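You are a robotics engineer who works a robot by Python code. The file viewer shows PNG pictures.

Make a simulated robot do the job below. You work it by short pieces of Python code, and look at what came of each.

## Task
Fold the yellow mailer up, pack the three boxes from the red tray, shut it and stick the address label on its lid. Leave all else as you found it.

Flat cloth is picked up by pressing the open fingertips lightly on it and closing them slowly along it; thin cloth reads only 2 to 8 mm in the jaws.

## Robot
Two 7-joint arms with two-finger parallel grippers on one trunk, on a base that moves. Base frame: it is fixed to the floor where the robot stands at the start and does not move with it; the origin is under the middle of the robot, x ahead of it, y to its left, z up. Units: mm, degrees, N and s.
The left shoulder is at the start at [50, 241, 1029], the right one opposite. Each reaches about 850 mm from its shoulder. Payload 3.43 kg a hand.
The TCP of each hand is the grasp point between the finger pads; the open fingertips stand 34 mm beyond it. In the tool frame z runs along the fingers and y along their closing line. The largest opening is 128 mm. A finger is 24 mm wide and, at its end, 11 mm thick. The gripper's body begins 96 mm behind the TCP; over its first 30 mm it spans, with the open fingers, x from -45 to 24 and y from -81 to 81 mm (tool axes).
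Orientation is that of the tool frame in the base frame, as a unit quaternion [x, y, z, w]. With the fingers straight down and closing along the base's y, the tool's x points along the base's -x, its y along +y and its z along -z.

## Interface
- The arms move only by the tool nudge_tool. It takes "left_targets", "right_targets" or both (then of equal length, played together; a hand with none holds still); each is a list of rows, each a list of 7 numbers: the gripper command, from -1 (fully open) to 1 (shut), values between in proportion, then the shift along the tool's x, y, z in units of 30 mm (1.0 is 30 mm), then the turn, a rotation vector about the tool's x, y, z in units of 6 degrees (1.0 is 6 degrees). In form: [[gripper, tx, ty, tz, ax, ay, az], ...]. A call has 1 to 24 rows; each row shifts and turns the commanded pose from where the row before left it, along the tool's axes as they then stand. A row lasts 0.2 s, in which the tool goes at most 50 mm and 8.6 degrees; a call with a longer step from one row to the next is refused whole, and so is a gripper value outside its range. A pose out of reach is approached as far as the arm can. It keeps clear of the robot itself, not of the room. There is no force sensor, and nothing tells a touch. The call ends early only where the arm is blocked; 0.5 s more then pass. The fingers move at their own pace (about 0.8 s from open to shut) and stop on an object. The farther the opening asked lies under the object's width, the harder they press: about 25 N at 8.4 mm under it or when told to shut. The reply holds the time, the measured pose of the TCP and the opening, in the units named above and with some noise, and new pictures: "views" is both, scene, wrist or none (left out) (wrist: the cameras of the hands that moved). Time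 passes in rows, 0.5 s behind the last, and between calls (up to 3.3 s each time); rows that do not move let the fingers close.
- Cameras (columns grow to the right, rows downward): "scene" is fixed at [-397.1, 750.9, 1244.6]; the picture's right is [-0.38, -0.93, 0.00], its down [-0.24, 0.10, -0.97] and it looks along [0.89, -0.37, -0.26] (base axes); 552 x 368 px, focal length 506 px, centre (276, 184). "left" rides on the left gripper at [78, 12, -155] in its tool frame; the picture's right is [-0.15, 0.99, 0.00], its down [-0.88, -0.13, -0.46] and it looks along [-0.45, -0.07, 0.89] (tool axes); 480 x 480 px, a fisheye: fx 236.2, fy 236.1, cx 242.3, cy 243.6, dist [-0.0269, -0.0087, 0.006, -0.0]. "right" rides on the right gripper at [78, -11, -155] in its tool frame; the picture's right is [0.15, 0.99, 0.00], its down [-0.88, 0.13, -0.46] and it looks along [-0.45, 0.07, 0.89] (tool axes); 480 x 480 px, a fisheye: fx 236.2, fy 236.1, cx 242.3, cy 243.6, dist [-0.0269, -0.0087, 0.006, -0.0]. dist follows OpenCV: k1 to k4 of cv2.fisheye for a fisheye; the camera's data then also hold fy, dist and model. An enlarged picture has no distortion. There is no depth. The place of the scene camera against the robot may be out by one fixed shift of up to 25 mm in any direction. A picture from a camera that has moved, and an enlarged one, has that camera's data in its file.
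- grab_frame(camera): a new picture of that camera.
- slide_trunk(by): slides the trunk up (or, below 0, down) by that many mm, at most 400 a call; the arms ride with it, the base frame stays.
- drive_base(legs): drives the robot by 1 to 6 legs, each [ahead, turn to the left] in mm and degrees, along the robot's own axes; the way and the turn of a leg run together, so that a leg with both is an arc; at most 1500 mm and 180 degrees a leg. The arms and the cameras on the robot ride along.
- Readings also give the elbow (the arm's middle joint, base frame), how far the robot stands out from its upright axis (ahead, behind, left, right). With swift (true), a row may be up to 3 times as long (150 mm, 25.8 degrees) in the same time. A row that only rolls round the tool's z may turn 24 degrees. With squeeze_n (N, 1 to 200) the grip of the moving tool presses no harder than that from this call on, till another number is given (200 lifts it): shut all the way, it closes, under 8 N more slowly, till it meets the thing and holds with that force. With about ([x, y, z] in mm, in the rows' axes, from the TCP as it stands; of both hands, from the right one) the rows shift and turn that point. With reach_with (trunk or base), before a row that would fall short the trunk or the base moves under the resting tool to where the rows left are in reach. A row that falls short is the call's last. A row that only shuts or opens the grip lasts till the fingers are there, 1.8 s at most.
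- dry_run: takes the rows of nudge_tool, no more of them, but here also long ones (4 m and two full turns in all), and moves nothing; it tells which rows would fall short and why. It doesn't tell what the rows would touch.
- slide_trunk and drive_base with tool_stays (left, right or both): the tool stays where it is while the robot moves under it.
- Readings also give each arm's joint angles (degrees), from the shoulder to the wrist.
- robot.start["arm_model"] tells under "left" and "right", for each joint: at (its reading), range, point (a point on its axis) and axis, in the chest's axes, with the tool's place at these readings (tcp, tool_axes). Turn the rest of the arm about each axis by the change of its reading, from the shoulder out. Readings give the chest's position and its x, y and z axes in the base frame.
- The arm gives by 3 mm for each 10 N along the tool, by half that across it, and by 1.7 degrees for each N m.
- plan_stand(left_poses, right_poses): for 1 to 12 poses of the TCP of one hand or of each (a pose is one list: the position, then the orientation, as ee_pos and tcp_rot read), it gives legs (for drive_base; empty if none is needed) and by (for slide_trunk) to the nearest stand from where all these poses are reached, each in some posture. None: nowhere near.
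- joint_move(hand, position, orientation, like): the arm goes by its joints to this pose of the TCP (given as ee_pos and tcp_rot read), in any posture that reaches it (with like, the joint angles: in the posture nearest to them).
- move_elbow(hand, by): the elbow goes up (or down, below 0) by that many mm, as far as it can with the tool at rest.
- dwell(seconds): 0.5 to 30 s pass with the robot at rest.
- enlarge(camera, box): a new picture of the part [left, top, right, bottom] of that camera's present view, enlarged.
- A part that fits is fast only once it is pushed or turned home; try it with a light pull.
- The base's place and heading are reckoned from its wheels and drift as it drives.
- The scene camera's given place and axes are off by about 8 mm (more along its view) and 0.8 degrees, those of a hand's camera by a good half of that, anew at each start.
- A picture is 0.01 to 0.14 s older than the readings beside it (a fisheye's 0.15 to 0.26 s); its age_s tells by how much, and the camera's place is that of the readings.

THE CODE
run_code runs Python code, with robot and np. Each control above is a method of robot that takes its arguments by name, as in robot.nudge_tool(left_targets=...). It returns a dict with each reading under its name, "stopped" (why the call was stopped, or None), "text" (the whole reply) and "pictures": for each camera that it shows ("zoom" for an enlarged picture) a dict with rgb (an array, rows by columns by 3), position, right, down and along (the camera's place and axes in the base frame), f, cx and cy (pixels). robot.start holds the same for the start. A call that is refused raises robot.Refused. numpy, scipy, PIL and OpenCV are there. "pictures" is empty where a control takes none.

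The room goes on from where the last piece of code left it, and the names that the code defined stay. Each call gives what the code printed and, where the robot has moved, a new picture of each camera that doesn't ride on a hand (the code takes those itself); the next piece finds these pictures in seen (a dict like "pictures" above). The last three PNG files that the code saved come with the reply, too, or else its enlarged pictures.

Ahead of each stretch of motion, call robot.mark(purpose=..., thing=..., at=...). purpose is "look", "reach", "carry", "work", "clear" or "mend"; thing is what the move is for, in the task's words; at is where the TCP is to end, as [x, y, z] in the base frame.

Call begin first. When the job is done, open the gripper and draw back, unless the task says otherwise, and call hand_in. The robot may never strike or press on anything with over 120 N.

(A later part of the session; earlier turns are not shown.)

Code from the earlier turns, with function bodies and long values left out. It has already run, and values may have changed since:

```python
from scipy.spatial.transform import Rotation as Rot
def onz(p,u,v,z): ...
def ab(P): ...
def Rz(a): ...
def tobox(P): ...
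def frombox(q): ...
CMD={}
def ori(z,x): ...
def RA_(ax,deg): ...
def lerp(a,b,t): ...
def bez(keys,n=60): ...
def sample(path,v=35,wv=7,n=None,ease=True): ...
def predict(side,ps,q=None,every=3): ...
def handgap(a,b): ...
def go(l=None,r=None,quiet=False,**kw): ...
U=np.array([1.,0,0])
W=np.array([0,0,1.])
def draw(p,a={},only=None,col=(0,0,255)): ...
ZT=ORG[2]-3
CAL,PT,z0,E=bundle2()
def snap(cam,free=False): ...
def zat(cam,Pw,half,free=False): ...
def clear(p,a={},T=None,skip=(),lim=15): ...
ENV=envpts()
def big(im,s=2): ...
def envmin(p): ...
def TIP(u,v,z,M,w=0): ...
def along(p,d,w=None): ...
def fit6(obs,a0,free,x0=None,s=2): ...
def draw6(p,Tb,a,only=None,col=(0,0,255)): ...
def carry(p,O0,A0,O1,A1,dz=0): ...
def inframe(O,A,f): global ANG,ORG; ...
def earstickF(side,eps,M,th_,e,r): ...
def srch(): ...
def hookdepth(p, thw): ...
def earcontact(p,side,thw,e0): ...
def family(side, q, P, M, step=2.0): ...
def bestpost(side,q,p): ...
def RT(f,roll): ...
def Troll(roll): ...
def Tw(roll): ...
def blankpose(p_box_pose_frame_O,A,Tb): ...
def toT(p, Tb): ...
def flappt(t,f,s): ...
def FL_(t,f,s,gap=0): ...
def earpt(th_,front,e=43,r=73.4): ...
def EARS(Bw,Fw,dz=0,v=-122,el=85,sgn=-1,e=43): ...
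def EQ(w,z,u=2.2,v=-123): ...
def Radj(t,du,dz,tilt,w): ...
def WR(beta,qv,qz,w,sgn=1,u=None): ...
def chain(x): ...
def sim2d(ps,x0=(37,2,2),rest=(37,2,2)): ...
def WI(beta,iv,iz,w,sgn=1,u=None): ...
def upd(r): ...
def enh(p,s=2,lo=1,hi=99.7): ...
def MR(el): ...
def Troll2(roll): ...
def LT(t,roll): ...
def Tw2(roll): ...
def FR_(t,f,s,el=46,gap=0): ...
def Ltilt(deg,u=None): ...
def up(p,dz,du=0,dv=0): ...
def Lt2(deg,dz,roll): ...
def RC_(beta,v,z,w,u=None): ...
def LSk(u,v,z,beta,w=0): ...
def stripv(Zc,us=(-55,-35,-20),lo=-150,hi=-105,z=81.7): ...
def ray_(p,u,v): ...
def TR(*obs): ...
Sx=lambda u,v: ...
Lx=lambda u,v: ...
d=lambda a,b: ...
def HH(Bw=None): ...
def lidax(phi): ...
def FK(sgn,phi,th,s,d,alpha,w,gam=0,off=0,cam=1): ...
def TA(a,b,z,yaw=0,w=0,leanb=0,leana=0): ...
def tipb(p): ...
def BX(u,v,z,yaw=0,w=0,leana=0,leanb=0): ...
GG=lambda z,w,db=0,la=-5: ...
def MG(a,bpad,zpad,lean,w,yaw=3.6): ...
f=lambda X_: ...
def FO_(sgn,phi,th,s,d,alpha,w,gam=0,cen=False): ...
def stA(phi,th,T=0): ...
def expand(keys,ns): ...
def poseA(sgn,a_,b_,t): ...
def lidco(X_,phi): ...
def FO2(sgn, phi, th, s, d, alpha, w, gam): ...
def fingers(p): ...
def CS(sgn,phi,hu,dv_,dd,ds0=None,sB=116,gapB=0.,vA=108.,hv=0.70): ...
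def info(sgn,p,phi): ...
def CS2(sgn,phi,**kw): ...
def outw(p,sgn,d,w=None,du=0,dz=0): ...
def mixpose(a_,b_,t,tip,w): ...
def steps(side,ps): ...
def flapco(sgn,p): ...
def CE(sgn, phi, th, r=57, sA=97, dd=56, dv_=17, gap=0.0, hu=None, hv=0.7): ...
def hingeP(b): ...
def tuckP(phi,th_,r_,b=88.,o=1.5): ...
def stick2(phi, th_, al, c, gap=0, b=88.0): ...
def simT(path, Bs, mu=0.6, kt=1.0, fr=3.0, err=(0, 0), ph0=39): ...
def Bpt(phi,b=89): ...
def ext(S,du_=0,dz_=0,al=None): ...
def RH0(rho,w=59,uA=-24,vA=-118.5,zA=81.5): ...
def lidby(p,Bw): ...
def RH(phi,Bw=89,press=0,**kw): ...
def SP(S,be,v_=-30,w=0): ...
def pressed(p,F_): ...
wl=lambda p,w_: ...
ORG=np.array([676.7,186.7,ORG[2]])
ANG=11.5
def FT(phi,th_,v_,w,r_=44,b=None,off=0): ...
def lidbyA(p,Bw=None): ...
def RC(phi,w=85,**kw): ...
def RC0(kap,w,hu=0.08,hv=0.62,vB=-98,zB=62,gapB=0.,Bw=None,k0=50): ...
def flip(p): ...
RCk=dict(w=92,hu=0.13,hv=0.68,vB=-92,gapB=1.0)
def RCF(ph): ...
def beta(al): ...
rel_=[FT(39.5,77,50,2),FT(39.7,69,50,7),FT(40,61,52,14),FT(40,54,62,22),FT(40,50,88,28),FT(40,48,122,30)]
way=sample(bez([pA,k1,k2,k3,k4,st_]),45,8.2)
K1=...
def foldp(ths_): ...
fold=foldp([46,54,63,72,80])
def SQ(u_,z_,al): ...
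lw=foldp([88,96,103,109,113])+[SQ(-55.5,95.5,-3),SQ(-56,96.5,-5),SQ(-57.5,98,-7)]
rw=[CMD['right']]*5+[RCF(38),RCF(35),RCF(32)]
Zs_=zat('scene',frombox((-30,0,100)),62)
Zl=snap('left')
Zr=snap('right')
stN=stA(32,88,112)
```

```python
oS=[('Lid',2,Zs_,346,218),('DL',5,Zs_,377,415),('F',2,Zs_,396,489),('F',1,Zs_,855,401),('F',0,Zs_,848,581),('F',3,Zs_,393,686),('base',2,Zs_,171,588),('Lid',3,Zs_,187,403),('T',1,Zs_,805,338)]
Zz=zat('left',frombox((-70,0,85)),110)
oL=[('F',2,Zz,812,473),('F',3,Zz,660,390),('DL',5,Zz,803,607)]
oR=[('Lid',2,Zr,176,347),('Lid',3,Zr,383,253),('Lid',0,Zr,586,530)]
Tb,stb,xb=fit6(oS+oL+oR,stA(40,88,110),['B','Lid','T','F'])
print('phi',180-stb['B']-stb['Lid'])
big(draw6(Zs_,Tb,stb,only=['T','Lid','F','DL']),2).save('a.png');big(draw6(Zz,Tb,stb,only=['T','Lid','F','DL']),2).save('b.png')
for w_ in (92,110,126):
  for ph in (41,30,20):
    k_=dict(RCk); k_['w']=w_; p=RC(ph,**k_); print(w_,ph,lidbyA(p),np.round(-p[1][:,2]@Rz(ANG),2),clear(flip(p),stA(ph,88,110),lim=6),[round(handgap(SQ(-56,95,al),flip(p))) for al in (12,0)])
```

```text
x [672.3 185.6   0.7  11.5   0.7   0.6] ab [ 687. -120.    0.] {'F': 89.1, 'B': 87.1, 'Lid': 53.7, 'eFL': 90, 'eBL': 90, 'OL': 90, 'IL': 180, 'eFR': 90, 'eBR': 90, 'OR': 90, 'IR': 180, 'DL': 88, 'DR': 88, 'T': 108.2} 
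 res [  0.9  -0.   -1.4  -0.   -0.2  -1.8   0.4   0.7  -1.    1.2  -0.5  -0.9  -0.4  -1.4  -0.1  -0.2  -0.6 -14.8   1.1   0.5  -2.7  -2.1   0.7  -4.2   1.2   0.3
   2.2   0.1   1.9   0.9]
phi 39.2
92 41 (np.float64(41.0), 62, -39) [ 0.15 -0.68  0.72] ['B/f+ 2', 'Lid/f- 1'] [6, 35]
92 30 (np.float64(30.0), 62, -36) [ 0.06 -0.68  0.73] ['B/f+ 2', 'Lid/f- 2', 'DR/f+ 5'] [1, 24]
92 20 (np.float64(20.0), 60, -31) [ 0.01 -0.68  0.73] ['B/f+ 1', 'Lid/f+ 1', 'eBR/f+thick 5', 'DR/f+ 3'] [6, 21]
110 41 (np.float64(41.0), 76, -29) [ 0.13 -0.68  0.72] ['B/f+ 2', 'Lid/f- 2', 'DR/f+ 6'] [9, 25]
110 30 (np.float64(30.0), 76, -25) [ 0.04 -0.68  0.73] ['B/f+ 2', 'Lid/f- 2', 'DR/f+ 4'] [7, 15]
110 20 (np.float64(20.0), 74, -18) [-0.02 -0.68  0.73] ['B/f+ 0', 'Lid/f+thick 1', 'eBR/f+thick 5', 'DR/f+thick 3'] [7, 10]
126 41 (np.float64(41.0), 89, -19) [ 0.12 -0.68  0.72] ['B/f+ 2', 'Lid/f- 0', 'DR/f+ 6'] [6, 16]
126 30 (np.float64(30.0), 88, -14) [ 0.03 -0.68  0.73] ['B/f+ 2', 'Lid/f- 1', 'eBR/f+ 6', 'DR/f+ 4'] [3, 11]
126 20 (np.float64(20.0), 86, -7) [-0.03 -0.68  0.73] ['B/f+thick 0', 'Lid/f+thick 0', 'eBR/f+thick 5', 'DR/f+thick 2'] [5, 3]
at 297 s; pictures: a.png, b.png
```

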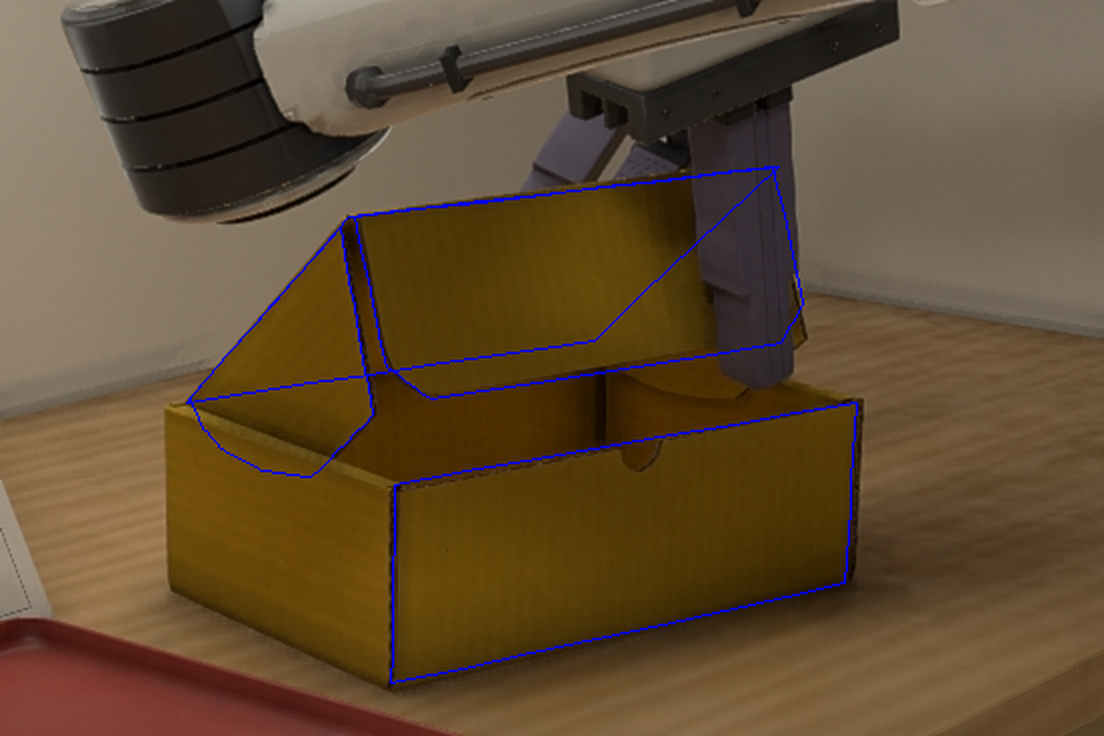

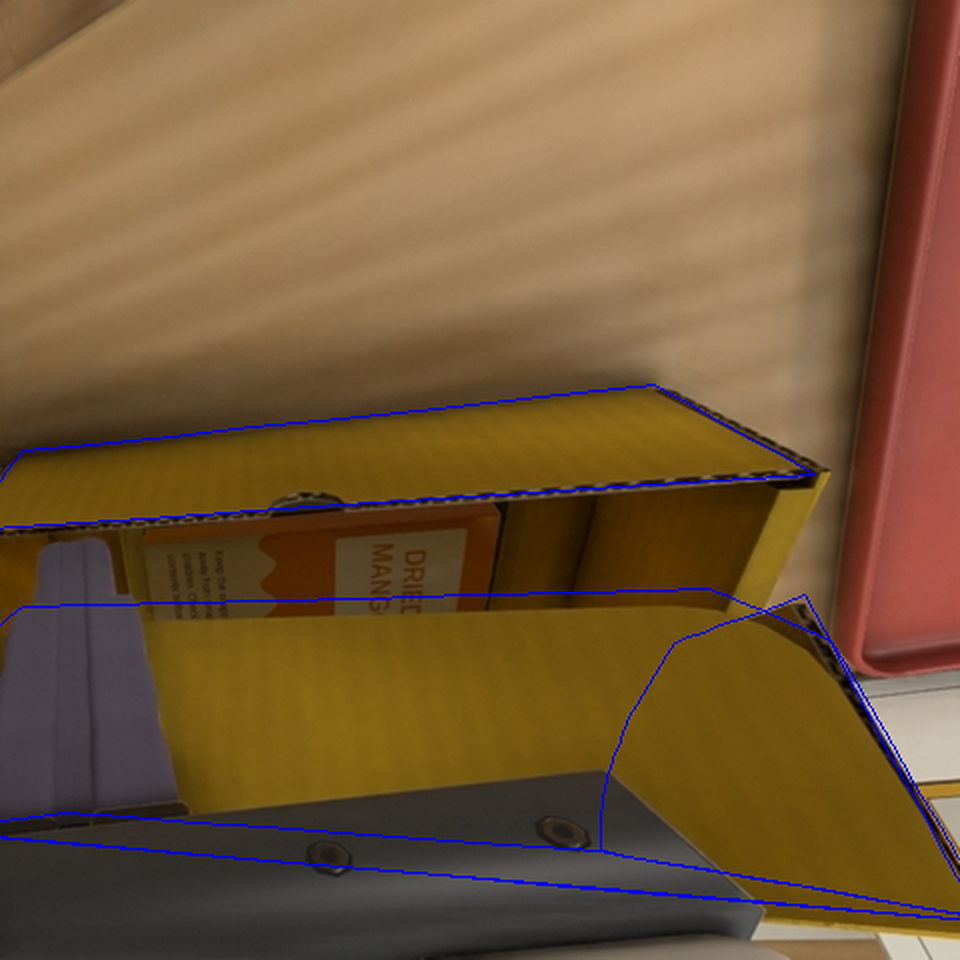

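```python
Lw=frombox((-57.5,-72,98)); OLD=(ORG.copy(),ANG)
RP={ph:RCF(ph) for ph in (39,36,32,29,26,23,20,17,14,11,8)}
ORG=np.array([673.3,185.9,ORG[2]]); print(np.round(tobox(Lw),1))
for be in (14,19,24):
  for al in (10,6,2):
    p=SP(np.array([-57+ (6-al)*-0.3,95,al]),be,-72)
    print(be,al,[round(handgap(p,RP[ph])) for ph in (39,32,26,20)],clear(p,stA(39.2,88,110),lim=10))
```

```text
[-54.  -71.9  98. ]
14 10 [11, 11, 7, 6] ['Lid/f+thick 7', 'T/f+ -4']
14 6 [21, 16, 16, 10] ['T/f+ -3']
14 2 [32, 23, 22, 21] ['T/f+ -1']
19 10 [21, 17, 15, 14] ['Lid/f-thick 7', 'T/f+ -4']
19 6 [28, 27, 22, 21] ['T/f+ -3']
19 2 [37, 34, 32, 28] ['T/f+ -1']
24 10 [31, 26, 23, 19] ['Lid/f-thick 7', 'T/f+ -4']
24 6 [38, 34, 32, 29] ['Lid/rail 9', 'T/f+ -3']
24 2 [46, 44, 40, 39] ['T/f+ -1']
at 297 s; pictures: none, as the robot has not moved
```

```python
def SQ(u_,z_,al,be=24): return SP(np.array([u_,z_,al]),be,-72)
lw=[SQ(-55,96.5,-1,17.5),SQ(-56,95.5,5,21),SQ(-57,94.5,10),SQ(-57,93.5,9),SQ(-57,93,7.5),SQ(-57.5,93,6)]
rw=[RP[32],RP[32],RP[32],lerp(RP[32],RP[29],0.7),lerp(RP[29],RP[26],0.4),RP[26]]
print(steps('left',lw),[round(handgap(a_,b_)) for a_,b_ in zip(lw,rw)])
robot.mark(purpose='work',thing='lid of the mailer',at=[float(x) for x in rw[-1][0]])
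go(lw,rw)
Zs_=zat('scene',frombox((-30,0,100)),62); Zl=snap('left'); Zr=snap('right'); stN=stA(30,88,112)
big(draw(Zs_,stN,only=['T','Lid']),2).save('a.png');Zz=zat('left',frombox((-70,0,85)),110);enh(Zz,2).save('b.png'); big(draw(Zr,stN,only=['T','Lid','B','DR','OR']),2).save('c.png')
```

```text
(np.float64(3.3552026598149407), np.float64(6.9454159391143495)) [35, 31, 26, 27, 29, 31]
left tcp box [-66.78 -59.89 128.57] off [-1.   -1.72 -0.42] rot off [ 0.09  0.16 -0.24] w 0.0 q [ 63  36 -59 106  89 -91  64] elbow ab [ 555.  196. 1110.]
right tcp box [ 68.05 -77.32 113.87] off [-0.1   0.91  3.21] rot off [ 0.5   0.27 -0.45] w 91.6 q [ 67  16 -64  67 -85  69   4] elbow ab [ 441. -513. 1110.]
t 298.2 chest [226.6, -47.3, 1221.3]
at 298 s; pictures: scene, a.png, b.png, c.png
```

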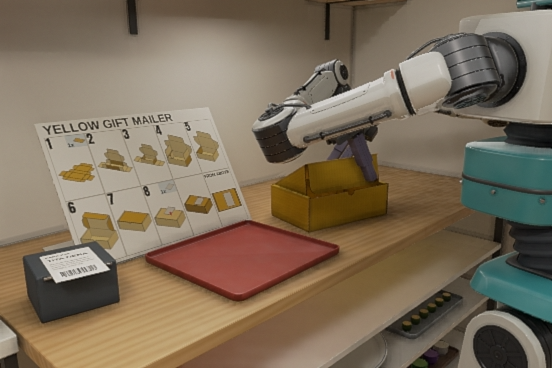

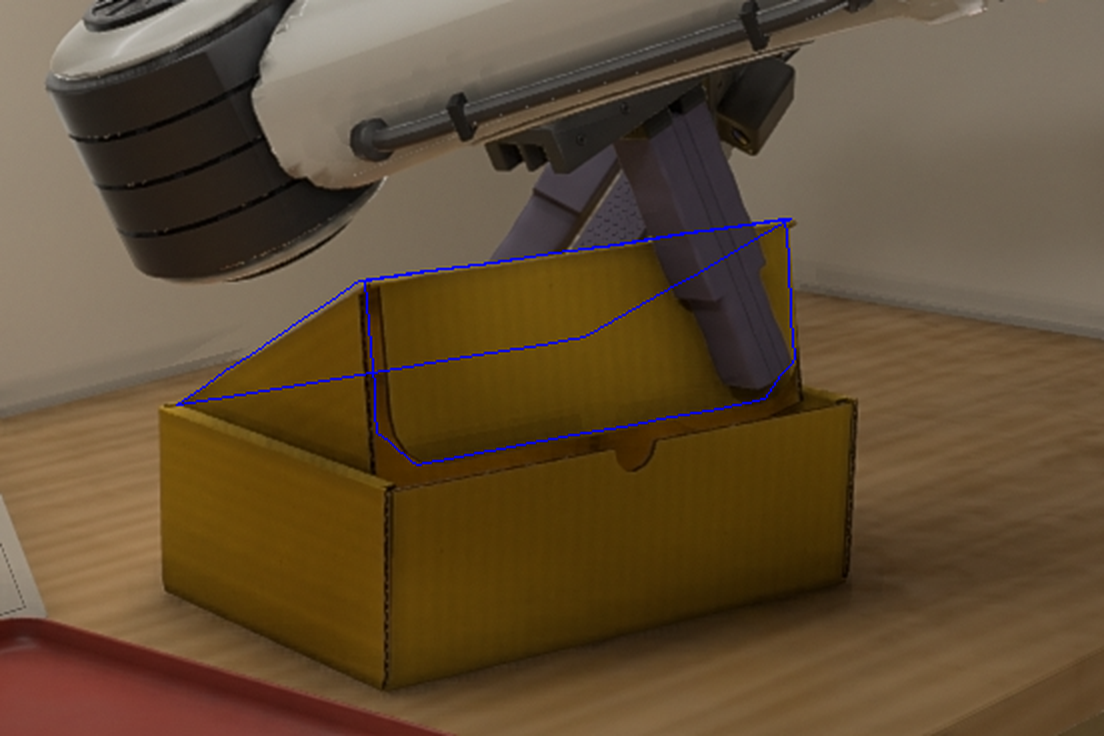

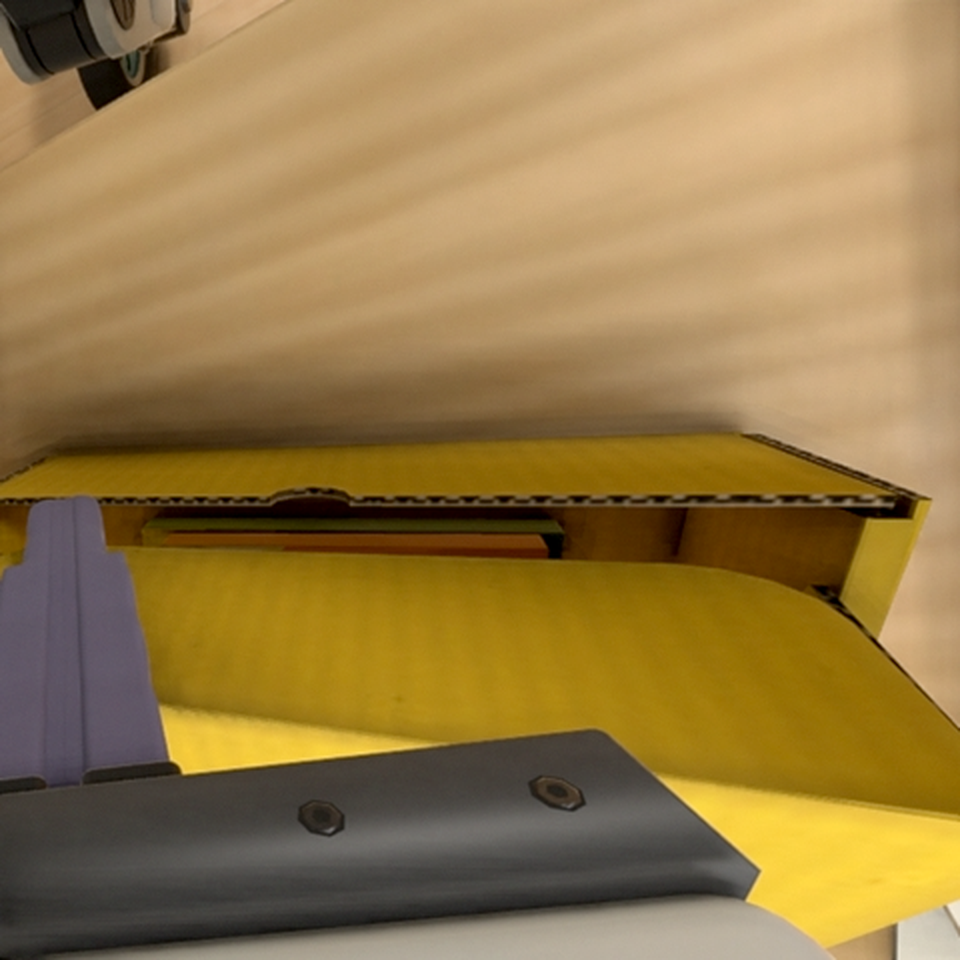

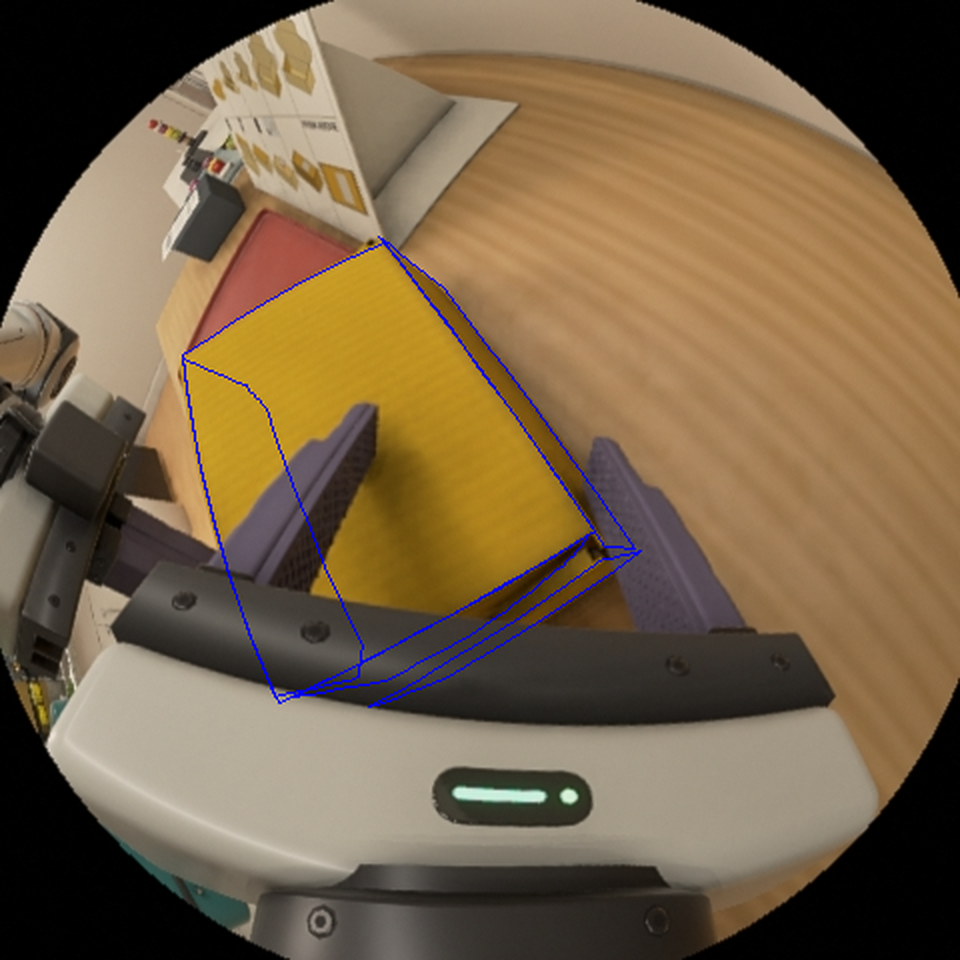

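```python
for nm,(u_,v_),zs in (('seaweed',(350,520),(20,30)),('mango',(350,535),(40,50,60)),('wall',(500,503),(80,)),('tuck',(450,558),(82,))):
    print(nm,[np.round(tobox(onz(Zz,u_/2,v_/2,ZT+z_)),1).tolist() for z_ in zs])
lw=[SQ(-58.5,93.5,3,23),SQ(-61,94.5,0,22),SQ(-65,96,-3,21),SQ(-70,98,-5,20),SQ(-75,101,-6,19)]
rw=[lerp(RP[26],RP[23],0.7),lerp(RP[23],RP[20],0.4),RP[20],lerp(RP[20],RP[17],0.6),RP[17]]
print([round(handgap(a_,b_)) for a_,b_ in zip(lw,rw)])
robot.mark(purpose='work',thing='lid of the mailer',at=[float(x) for x in rw[-1][0]])
go(lw,rw)
Zs_=zat('scene',frombox((-30,0,100)),62); Zl=snap('left'); Zr=snap('right'); stN=stA(19,88,98)
big(draw(Zs_,stN,only=['Lid']),2).save('a.png');Zz=zat('left',frombox((-70,0,85)),110);enh(Zz,2).save('b.png'); big(draw(Zr,stN,only=['T','Lid','B','DR','OR']),2).save('c.png')
```

```text
seaweed [[-52.0, 7.2, 20.0], [-55.2, 7.4, 30.0]]
mango [[-52.8, 7.8, 40.0], [-56.2, 7.9, 50.0], [-59.6, 8.1, 60.0]]
wall [[-76.5, 43.9, 80.0]]
tuck [[-61.3, 33.9, 82.0]]
[34, 41, 48, 53, 57]
left tcp box [-90.4  -61.61 133.27] off [ 0.22 -0.68 -1.53] rot off [ 0.09 -0.18 -0.21] w 0.0 q [ 65  38 -62 121  78 -90  73] elbow ab [ 553.  206. 1120.]
right tcp box [ 65.38 -72.39 107.87] off [0.2  0.53 4.12] rot off [0.53 0.2  0.07] w 91.7 q [ 66  16 -65  71 -88  66   5] elbow ab [ 438. -518. 1105.]
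t 299.6 chest [226.7, -49.0, 1218.1]
at 300 s; pictures: scene, a.png, b.png, c.png
```

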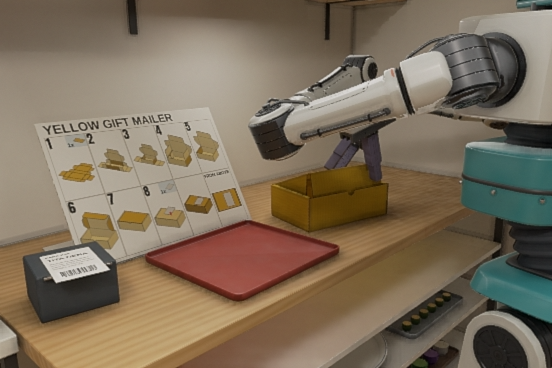

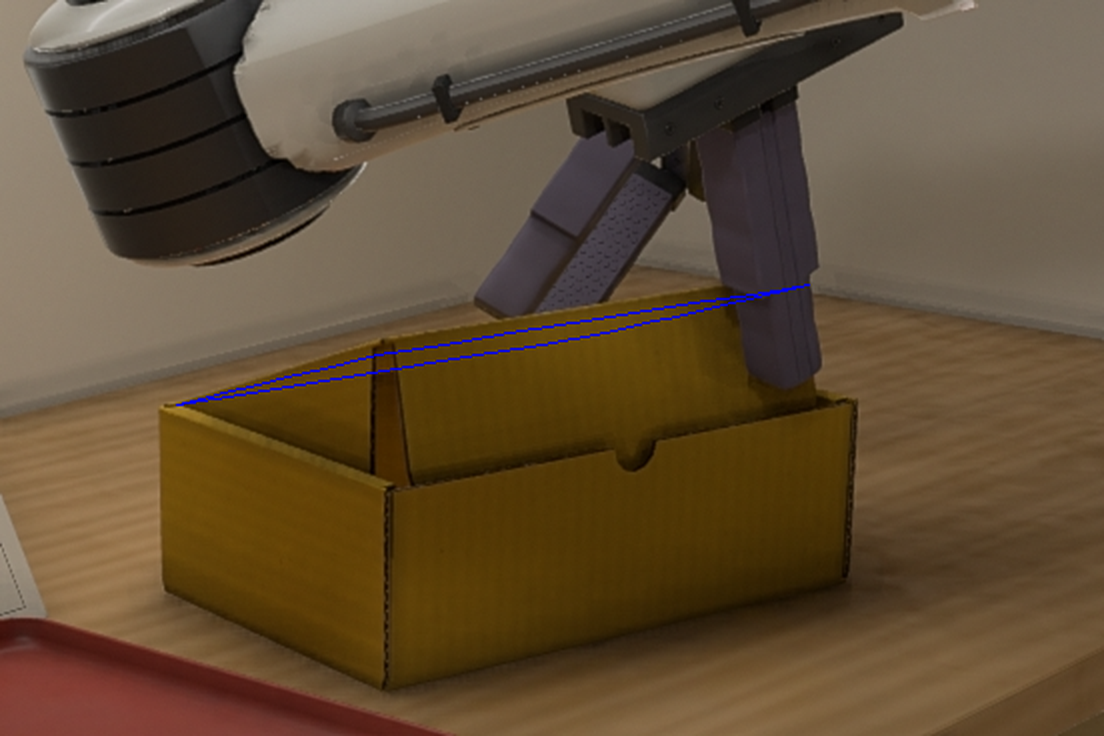

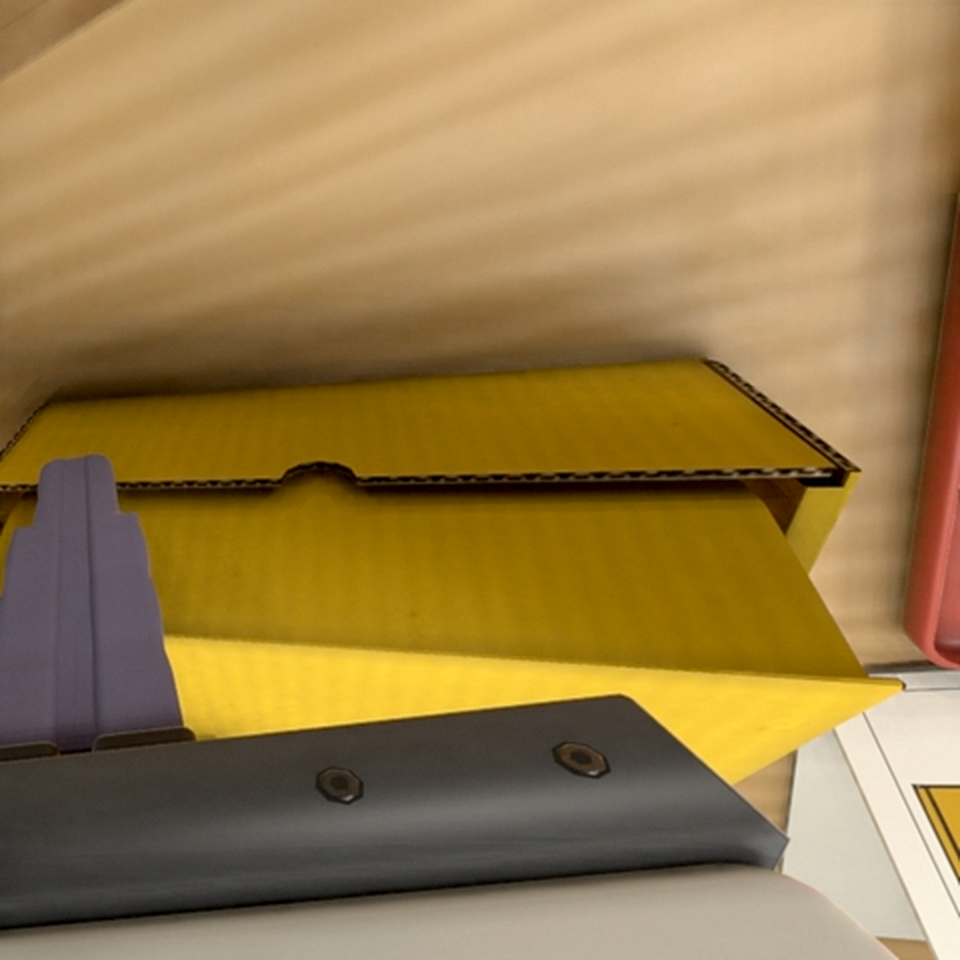

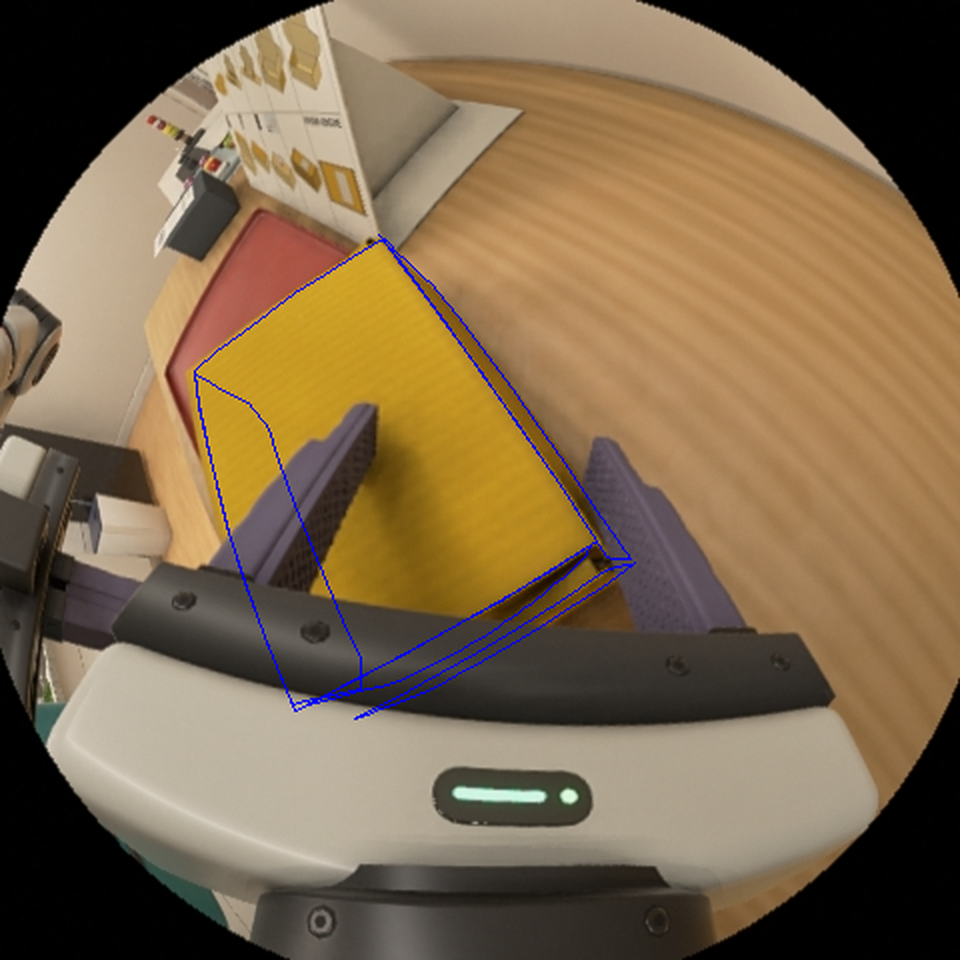

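```python
BW=86.8
def LP(phi,dz=0,be=16,v_=0,s_=139):
    f_=np.radians(phi); P_=hingeP(BW)+s_*np.array([-np.cos(f_),np.sin(f_)])+1.5*np.array([np.sin(f_),np.cos(f_)])
    return SP(np.array([P_[0]+23,P_[1]+dz,0]),be,v_)
p0=CMD['left']; e0=LP(20.5,3)
lw=sample(bez([p0,up(p0,45,-4,5),up(e0,35,-22,-25),up(e0,14),e0]),26,6)
lw+=[LP(17),LP(13),LP(9),LP(5),LP(2),LP(0),LP(-1.2,-1.5),LP(-1.2,-3)]
r0=CMD['right']; nl=len(lw)
MRW=RA_(U,22)@ori(-W,Rz(90)@U)
MRW=min([MRW,MRW@Rz(180)],key=lambda M_:np.linalg.norm(Rot.from_matrix((Rz(ANG)@M_).T@r0[1]).as_rotvec()))
RWAIT=TIP(40,-95,165,MRW,50)
rw_=sample(bez([r0,up(r0,22,8),up(lerp(r0,RWAIT,0.4),40,12,-8),RWAIT]),25,8,n=7)
rw=[r0]*(nl-len(rw_))+rw_
print(nl,steps('left',lw),steps('right',rw),np.round(MRW,2).T.tolist())
for a_,b_ in zip(lw,rw): print(tipb(a_),clear(a_,stA(20.5,88,98),lim=10),tipb(b_),clear(b_,stA(15,88,98),lim=6),round(handgap(a_,b_)))
predict('right',rw_,every=3); predict('left',lw,every=4)
```

```text
15 (np.float64(21.773750959525145), np.float64(1.7599159747641206)) (np.float64(28.161324885694942), np.float64(10.190757358296267)) [[0.0, 0.93, 0.37], [1.0, -0.0, -0.0], [0.0, 0.37, -0.93]]
[-87.4 -69.6 114.6] [] [ 65.5 -49.8  78.8] ['B/f+ 4', 'Lid/f+ 4'] 64
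[-83.  -60.2 133.5] [] [ 65.5 -49.8  78.8] ['B/f+ 4', 'Lid/f+ 4'] 74
[-73.8 -46.  146.8] [] [ 65.5 -49.8  78.8] ['B/f+ 4', 'Lid/f+ 4'] 77
[-61.6 -29.4 153. ] [] [ 65.5 -49.8  78.8] ['B/f+ 4', 'Lid/f+ 4'] 67
[-48.3 -12.5 150.9] [] [ 65.5 -49.8  78.8] ['B/f+ 4', 'Lid/f+ 4'] 60
[-39.6  -2.1 142.1] ['Lid/f+ 10'] [ 65.5 -49.8  78.8] ['B/f+ 4', 'Lid/f+ 4'] 59
[-37.8  -0.  135.1] ['Lid/f+ 4', 'T/f+ 9'] [ 65.5 -49.8  78.8] ['B/f+ 4', 'Lid/f+ 4'] 56
[-40.6  -0.  124.1] ['Lid/f- -3', 'T/f+ 7'] [ 65.5 -49.8  78.8] ['B/f+ 4', 'Lid/f+ 4'] 55
[-43.2  -0.  114.7] ['Lid/f- -5', 'T/f+ 4'] [ 68.3 -52.7  95.4] [] 52
[-45.2  -0.  105.2] ['Lid/f+ -4', 'T/f+ 2'] [ 65.9 -62.6 120.9] [] 52
[-46.5   0.   95.6] ['Lid/f- -5', 'T/f+ 1'] [ 60.9 -71.9 137.8] [] 51
[-47.    0.   88.3] ['Lid/f- -5', 'T/f+thick 0'] [ 54.8 -80.2 150.1] [] 49
[-47.1  -0.   83.5] ['Lid/f+thick -7', 'T/f+thick 0'] [ 48.  -87.8 158.8] [] 53
[-47.1  -0.   79.1] ['Lid/f+thick -8', 'T/f+thick 0'] [ 42.6 -92.8 163.4] [] 57
[-47.1  -0.   77.6] ['Lid/f+thick -8', 'T/f+thick 0'] [ 40. -95. 165.] [] 59
right 0 [ 68  16 -65  70 -88  68   3] err 0 elbow ab [ 444. -516. 1115.] wrist [ 699. -362. 1155.]
right 3 [ 79  15 -67  70 -87  82 -17] err 0 elbow ab [ 460. -512. 1169.] wrist [ 699. -345. 1242.]
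right 6 [ 84  14 -69  75 -90  88 -29] err 0 elbow ab [ 464. -511. 1192.] wrist [ 680. -320. 1274.]
left 0 [ 66  38 -61 121  80 -91  74] err 0 elbow ab [ 555.  206. 1125.] wrist [ 582.  -75. 1228.]
left 4 [ 72  40 -58 107  90 -99  62] err 0 elbow ab [ 559.  214. 1152.] wrist [ 654.  -46. 1269.]
left 8 [ 68  42 -59 106  87 -96  59] err 0 elbow ab [ 550.  224. 1138.] wrist [ 664.  -37. 1233.]
left 12 [ 65  43 -61 107  84 -92  58] err 0 elbow ab [ 543.  230. 1125.] wrist [ 660.  -36. 1202.]
left 14 [ 64  43 -61 107  84 -92  57] err 0 elbow ab [ 542.  230. 1123.] wrist [ 660.  -36. 1196.]
at 300 s; pictures: none, as the robot has not moved
```

```python
rw_=sample(bez([r0,up(r0,22,8),up(lerp(r0,RWAIT,0.4),40,12,-8),RWAIT]),25,8,n=9)
lw2=lw+[lw[-1]]; rw=[r0]*(len(lw2)-len(rw_))+rw_
print(steps('right',rw))
robot.mark(purpose='work',thing='lid of the mailer',at=[float(x) for x in lw2[-1][0]])
go(lw2,rw)
Zs_=zat('scene',frombox((-30,0,70)),62); Zl=snap('left'); Zr=snap('right'); stN=stA(0,88,92)
enh(Zs_,2).save('a.png');enh(Zl,2).save('b.png'); big(draw(Zr,stN,only=['Lid','B','OR']),2).save('c.png')
```

```text
(np.float64(22.64542006109847), np.float64(7.526507068545608))
left tcp box [-45.86   8.31 112.57] off [ 1.28 -1.06  2.3 ] rot off [ 0.13 -0.35  0.14] w 0.0 q [ 64  43 -60 108  83 -92  58] elbow ab [ 545.  228. 1123.]
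right tcp box [  40.14 -107.15  198.37] off [0.14 0.58 1.84] rot off [ 0.04 -0.04  0.15] w 49.6 q [ 84  15 -70  76 -90  87 -29] elbow ab [ 465. -515. 1193.]
t 303.8 chest [226.4, -49.1, 1218.2]
at 304 s; pictures: scene, a.png, b.png, c.png
```

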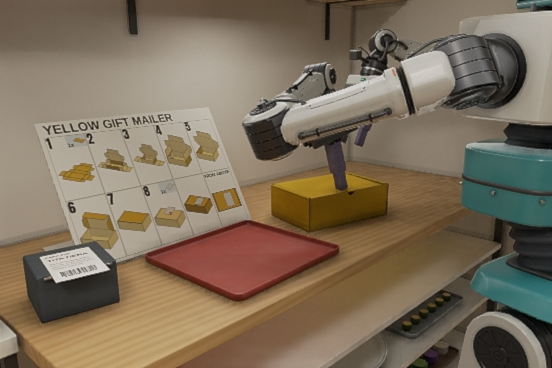

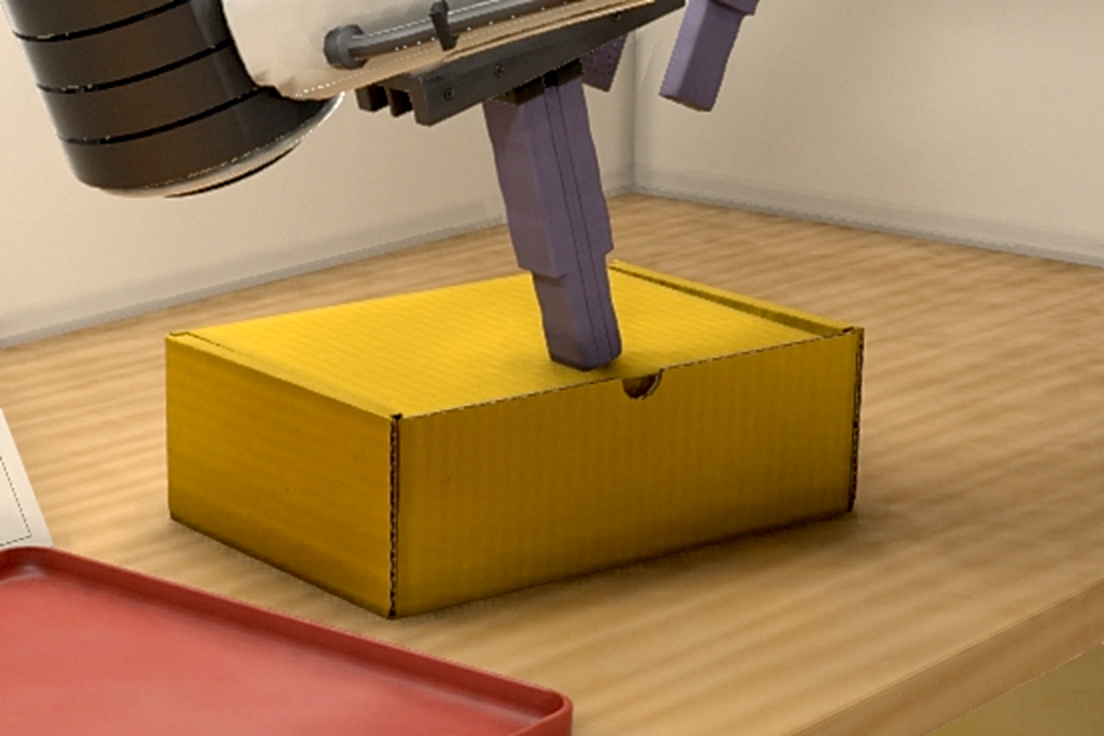

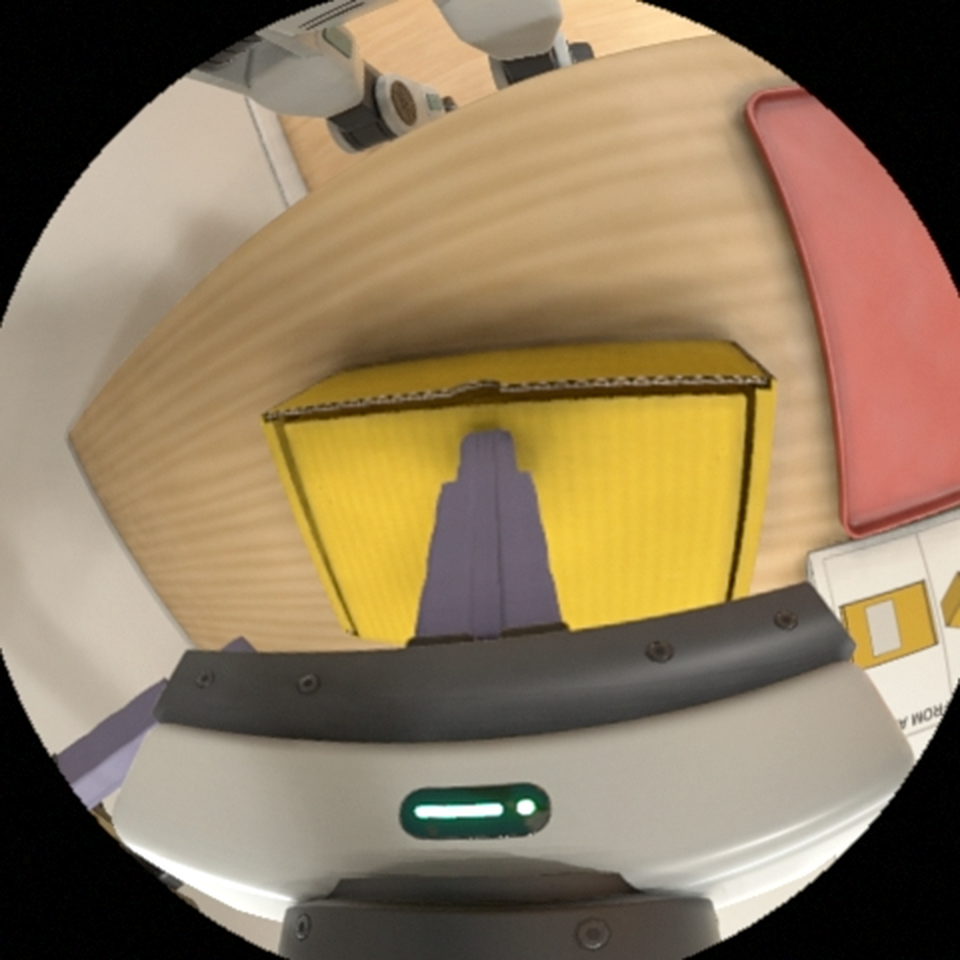

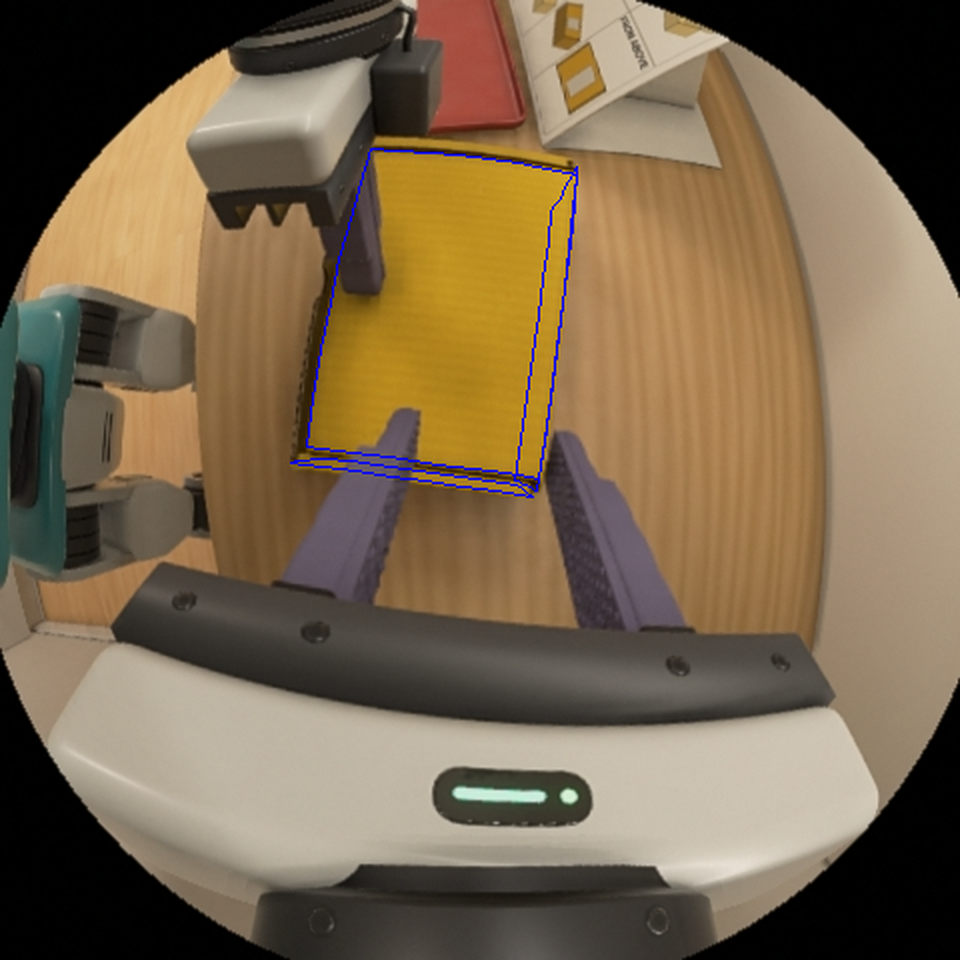

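```python
p0=CMD['left']; lw=[up(p0,6),up(p0,20,0,3),up(p0,42,-3,14)]
robot.mark(purpose='clear',thing='lid of the mailer',at=[float(x) for x in lw[-1][0]])
go(lw,None)
Zs_=zat('scene',frombox((-30,0,70)),50); Zl=snap('left'); Zr=snap('right')
LC_=np.mean([PT['lb%d'%i] for i in (1,2,3,4)],axis=0)
Zd=zat('scene',LC_-[0,0,15],42)
enh(Zs_,2).save('a.png');enh(Zl,2).save('b.png'); enh(Zd,2).save('c.png')
print([np.round(ab(PT['lb%d'%i]),1) for i in (1,2,3,4)],[k for k in PT.keys()],list(ENV.keys()))
```

```text
left tcp box [-50.05  22.33 152.47] off [ 0.09 -1.04  0.2 ] rot off [ 0.15 -0.12  0.11] w 0.0 q [ 67  44 -57 109  88 -97  58] elbow ab [ 546.  236. 1138.]
right tcp box [  39.2  -108.29  198.67] off [-0.8  -0.55  2.14] rot off [0.13 0.03 0.17] w 49.6 q [ 84  15 -70  76 -90  87 -29] elbow ab [ 465. -515. 1193.]
t 304.8 chest [226.9, -48.9, 1218.1]
[array([621.7, 504.9, 935. ]), array([636.6, 579.2, 935.8]), array([747.7, 557.2, 937.4]), array([733.6, 482.8, 936.8])] ['FwL', 'FwR', 'eFLa', 'eFLb', 'SLf', 'SLb', 'SLstep', 'SRf', 'SRb', 'L1', 'L2', 'R1', 'R2', 'nL', 'eBLb', 'dustLa', 'dustLb', 'm1', 'm2', 'm3', 'm4', 'g1', 'g2', 'g3', 'g4', 's1', 's2', 's3', 's4', 'lb1', 'lb2', 'lb3', 'lb4', 'eFLc', 'SLstepB', 'eBLc'] ['tray', 'sheet']
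at 305 s; pictures: scene, a.png, b.png, c.png
```

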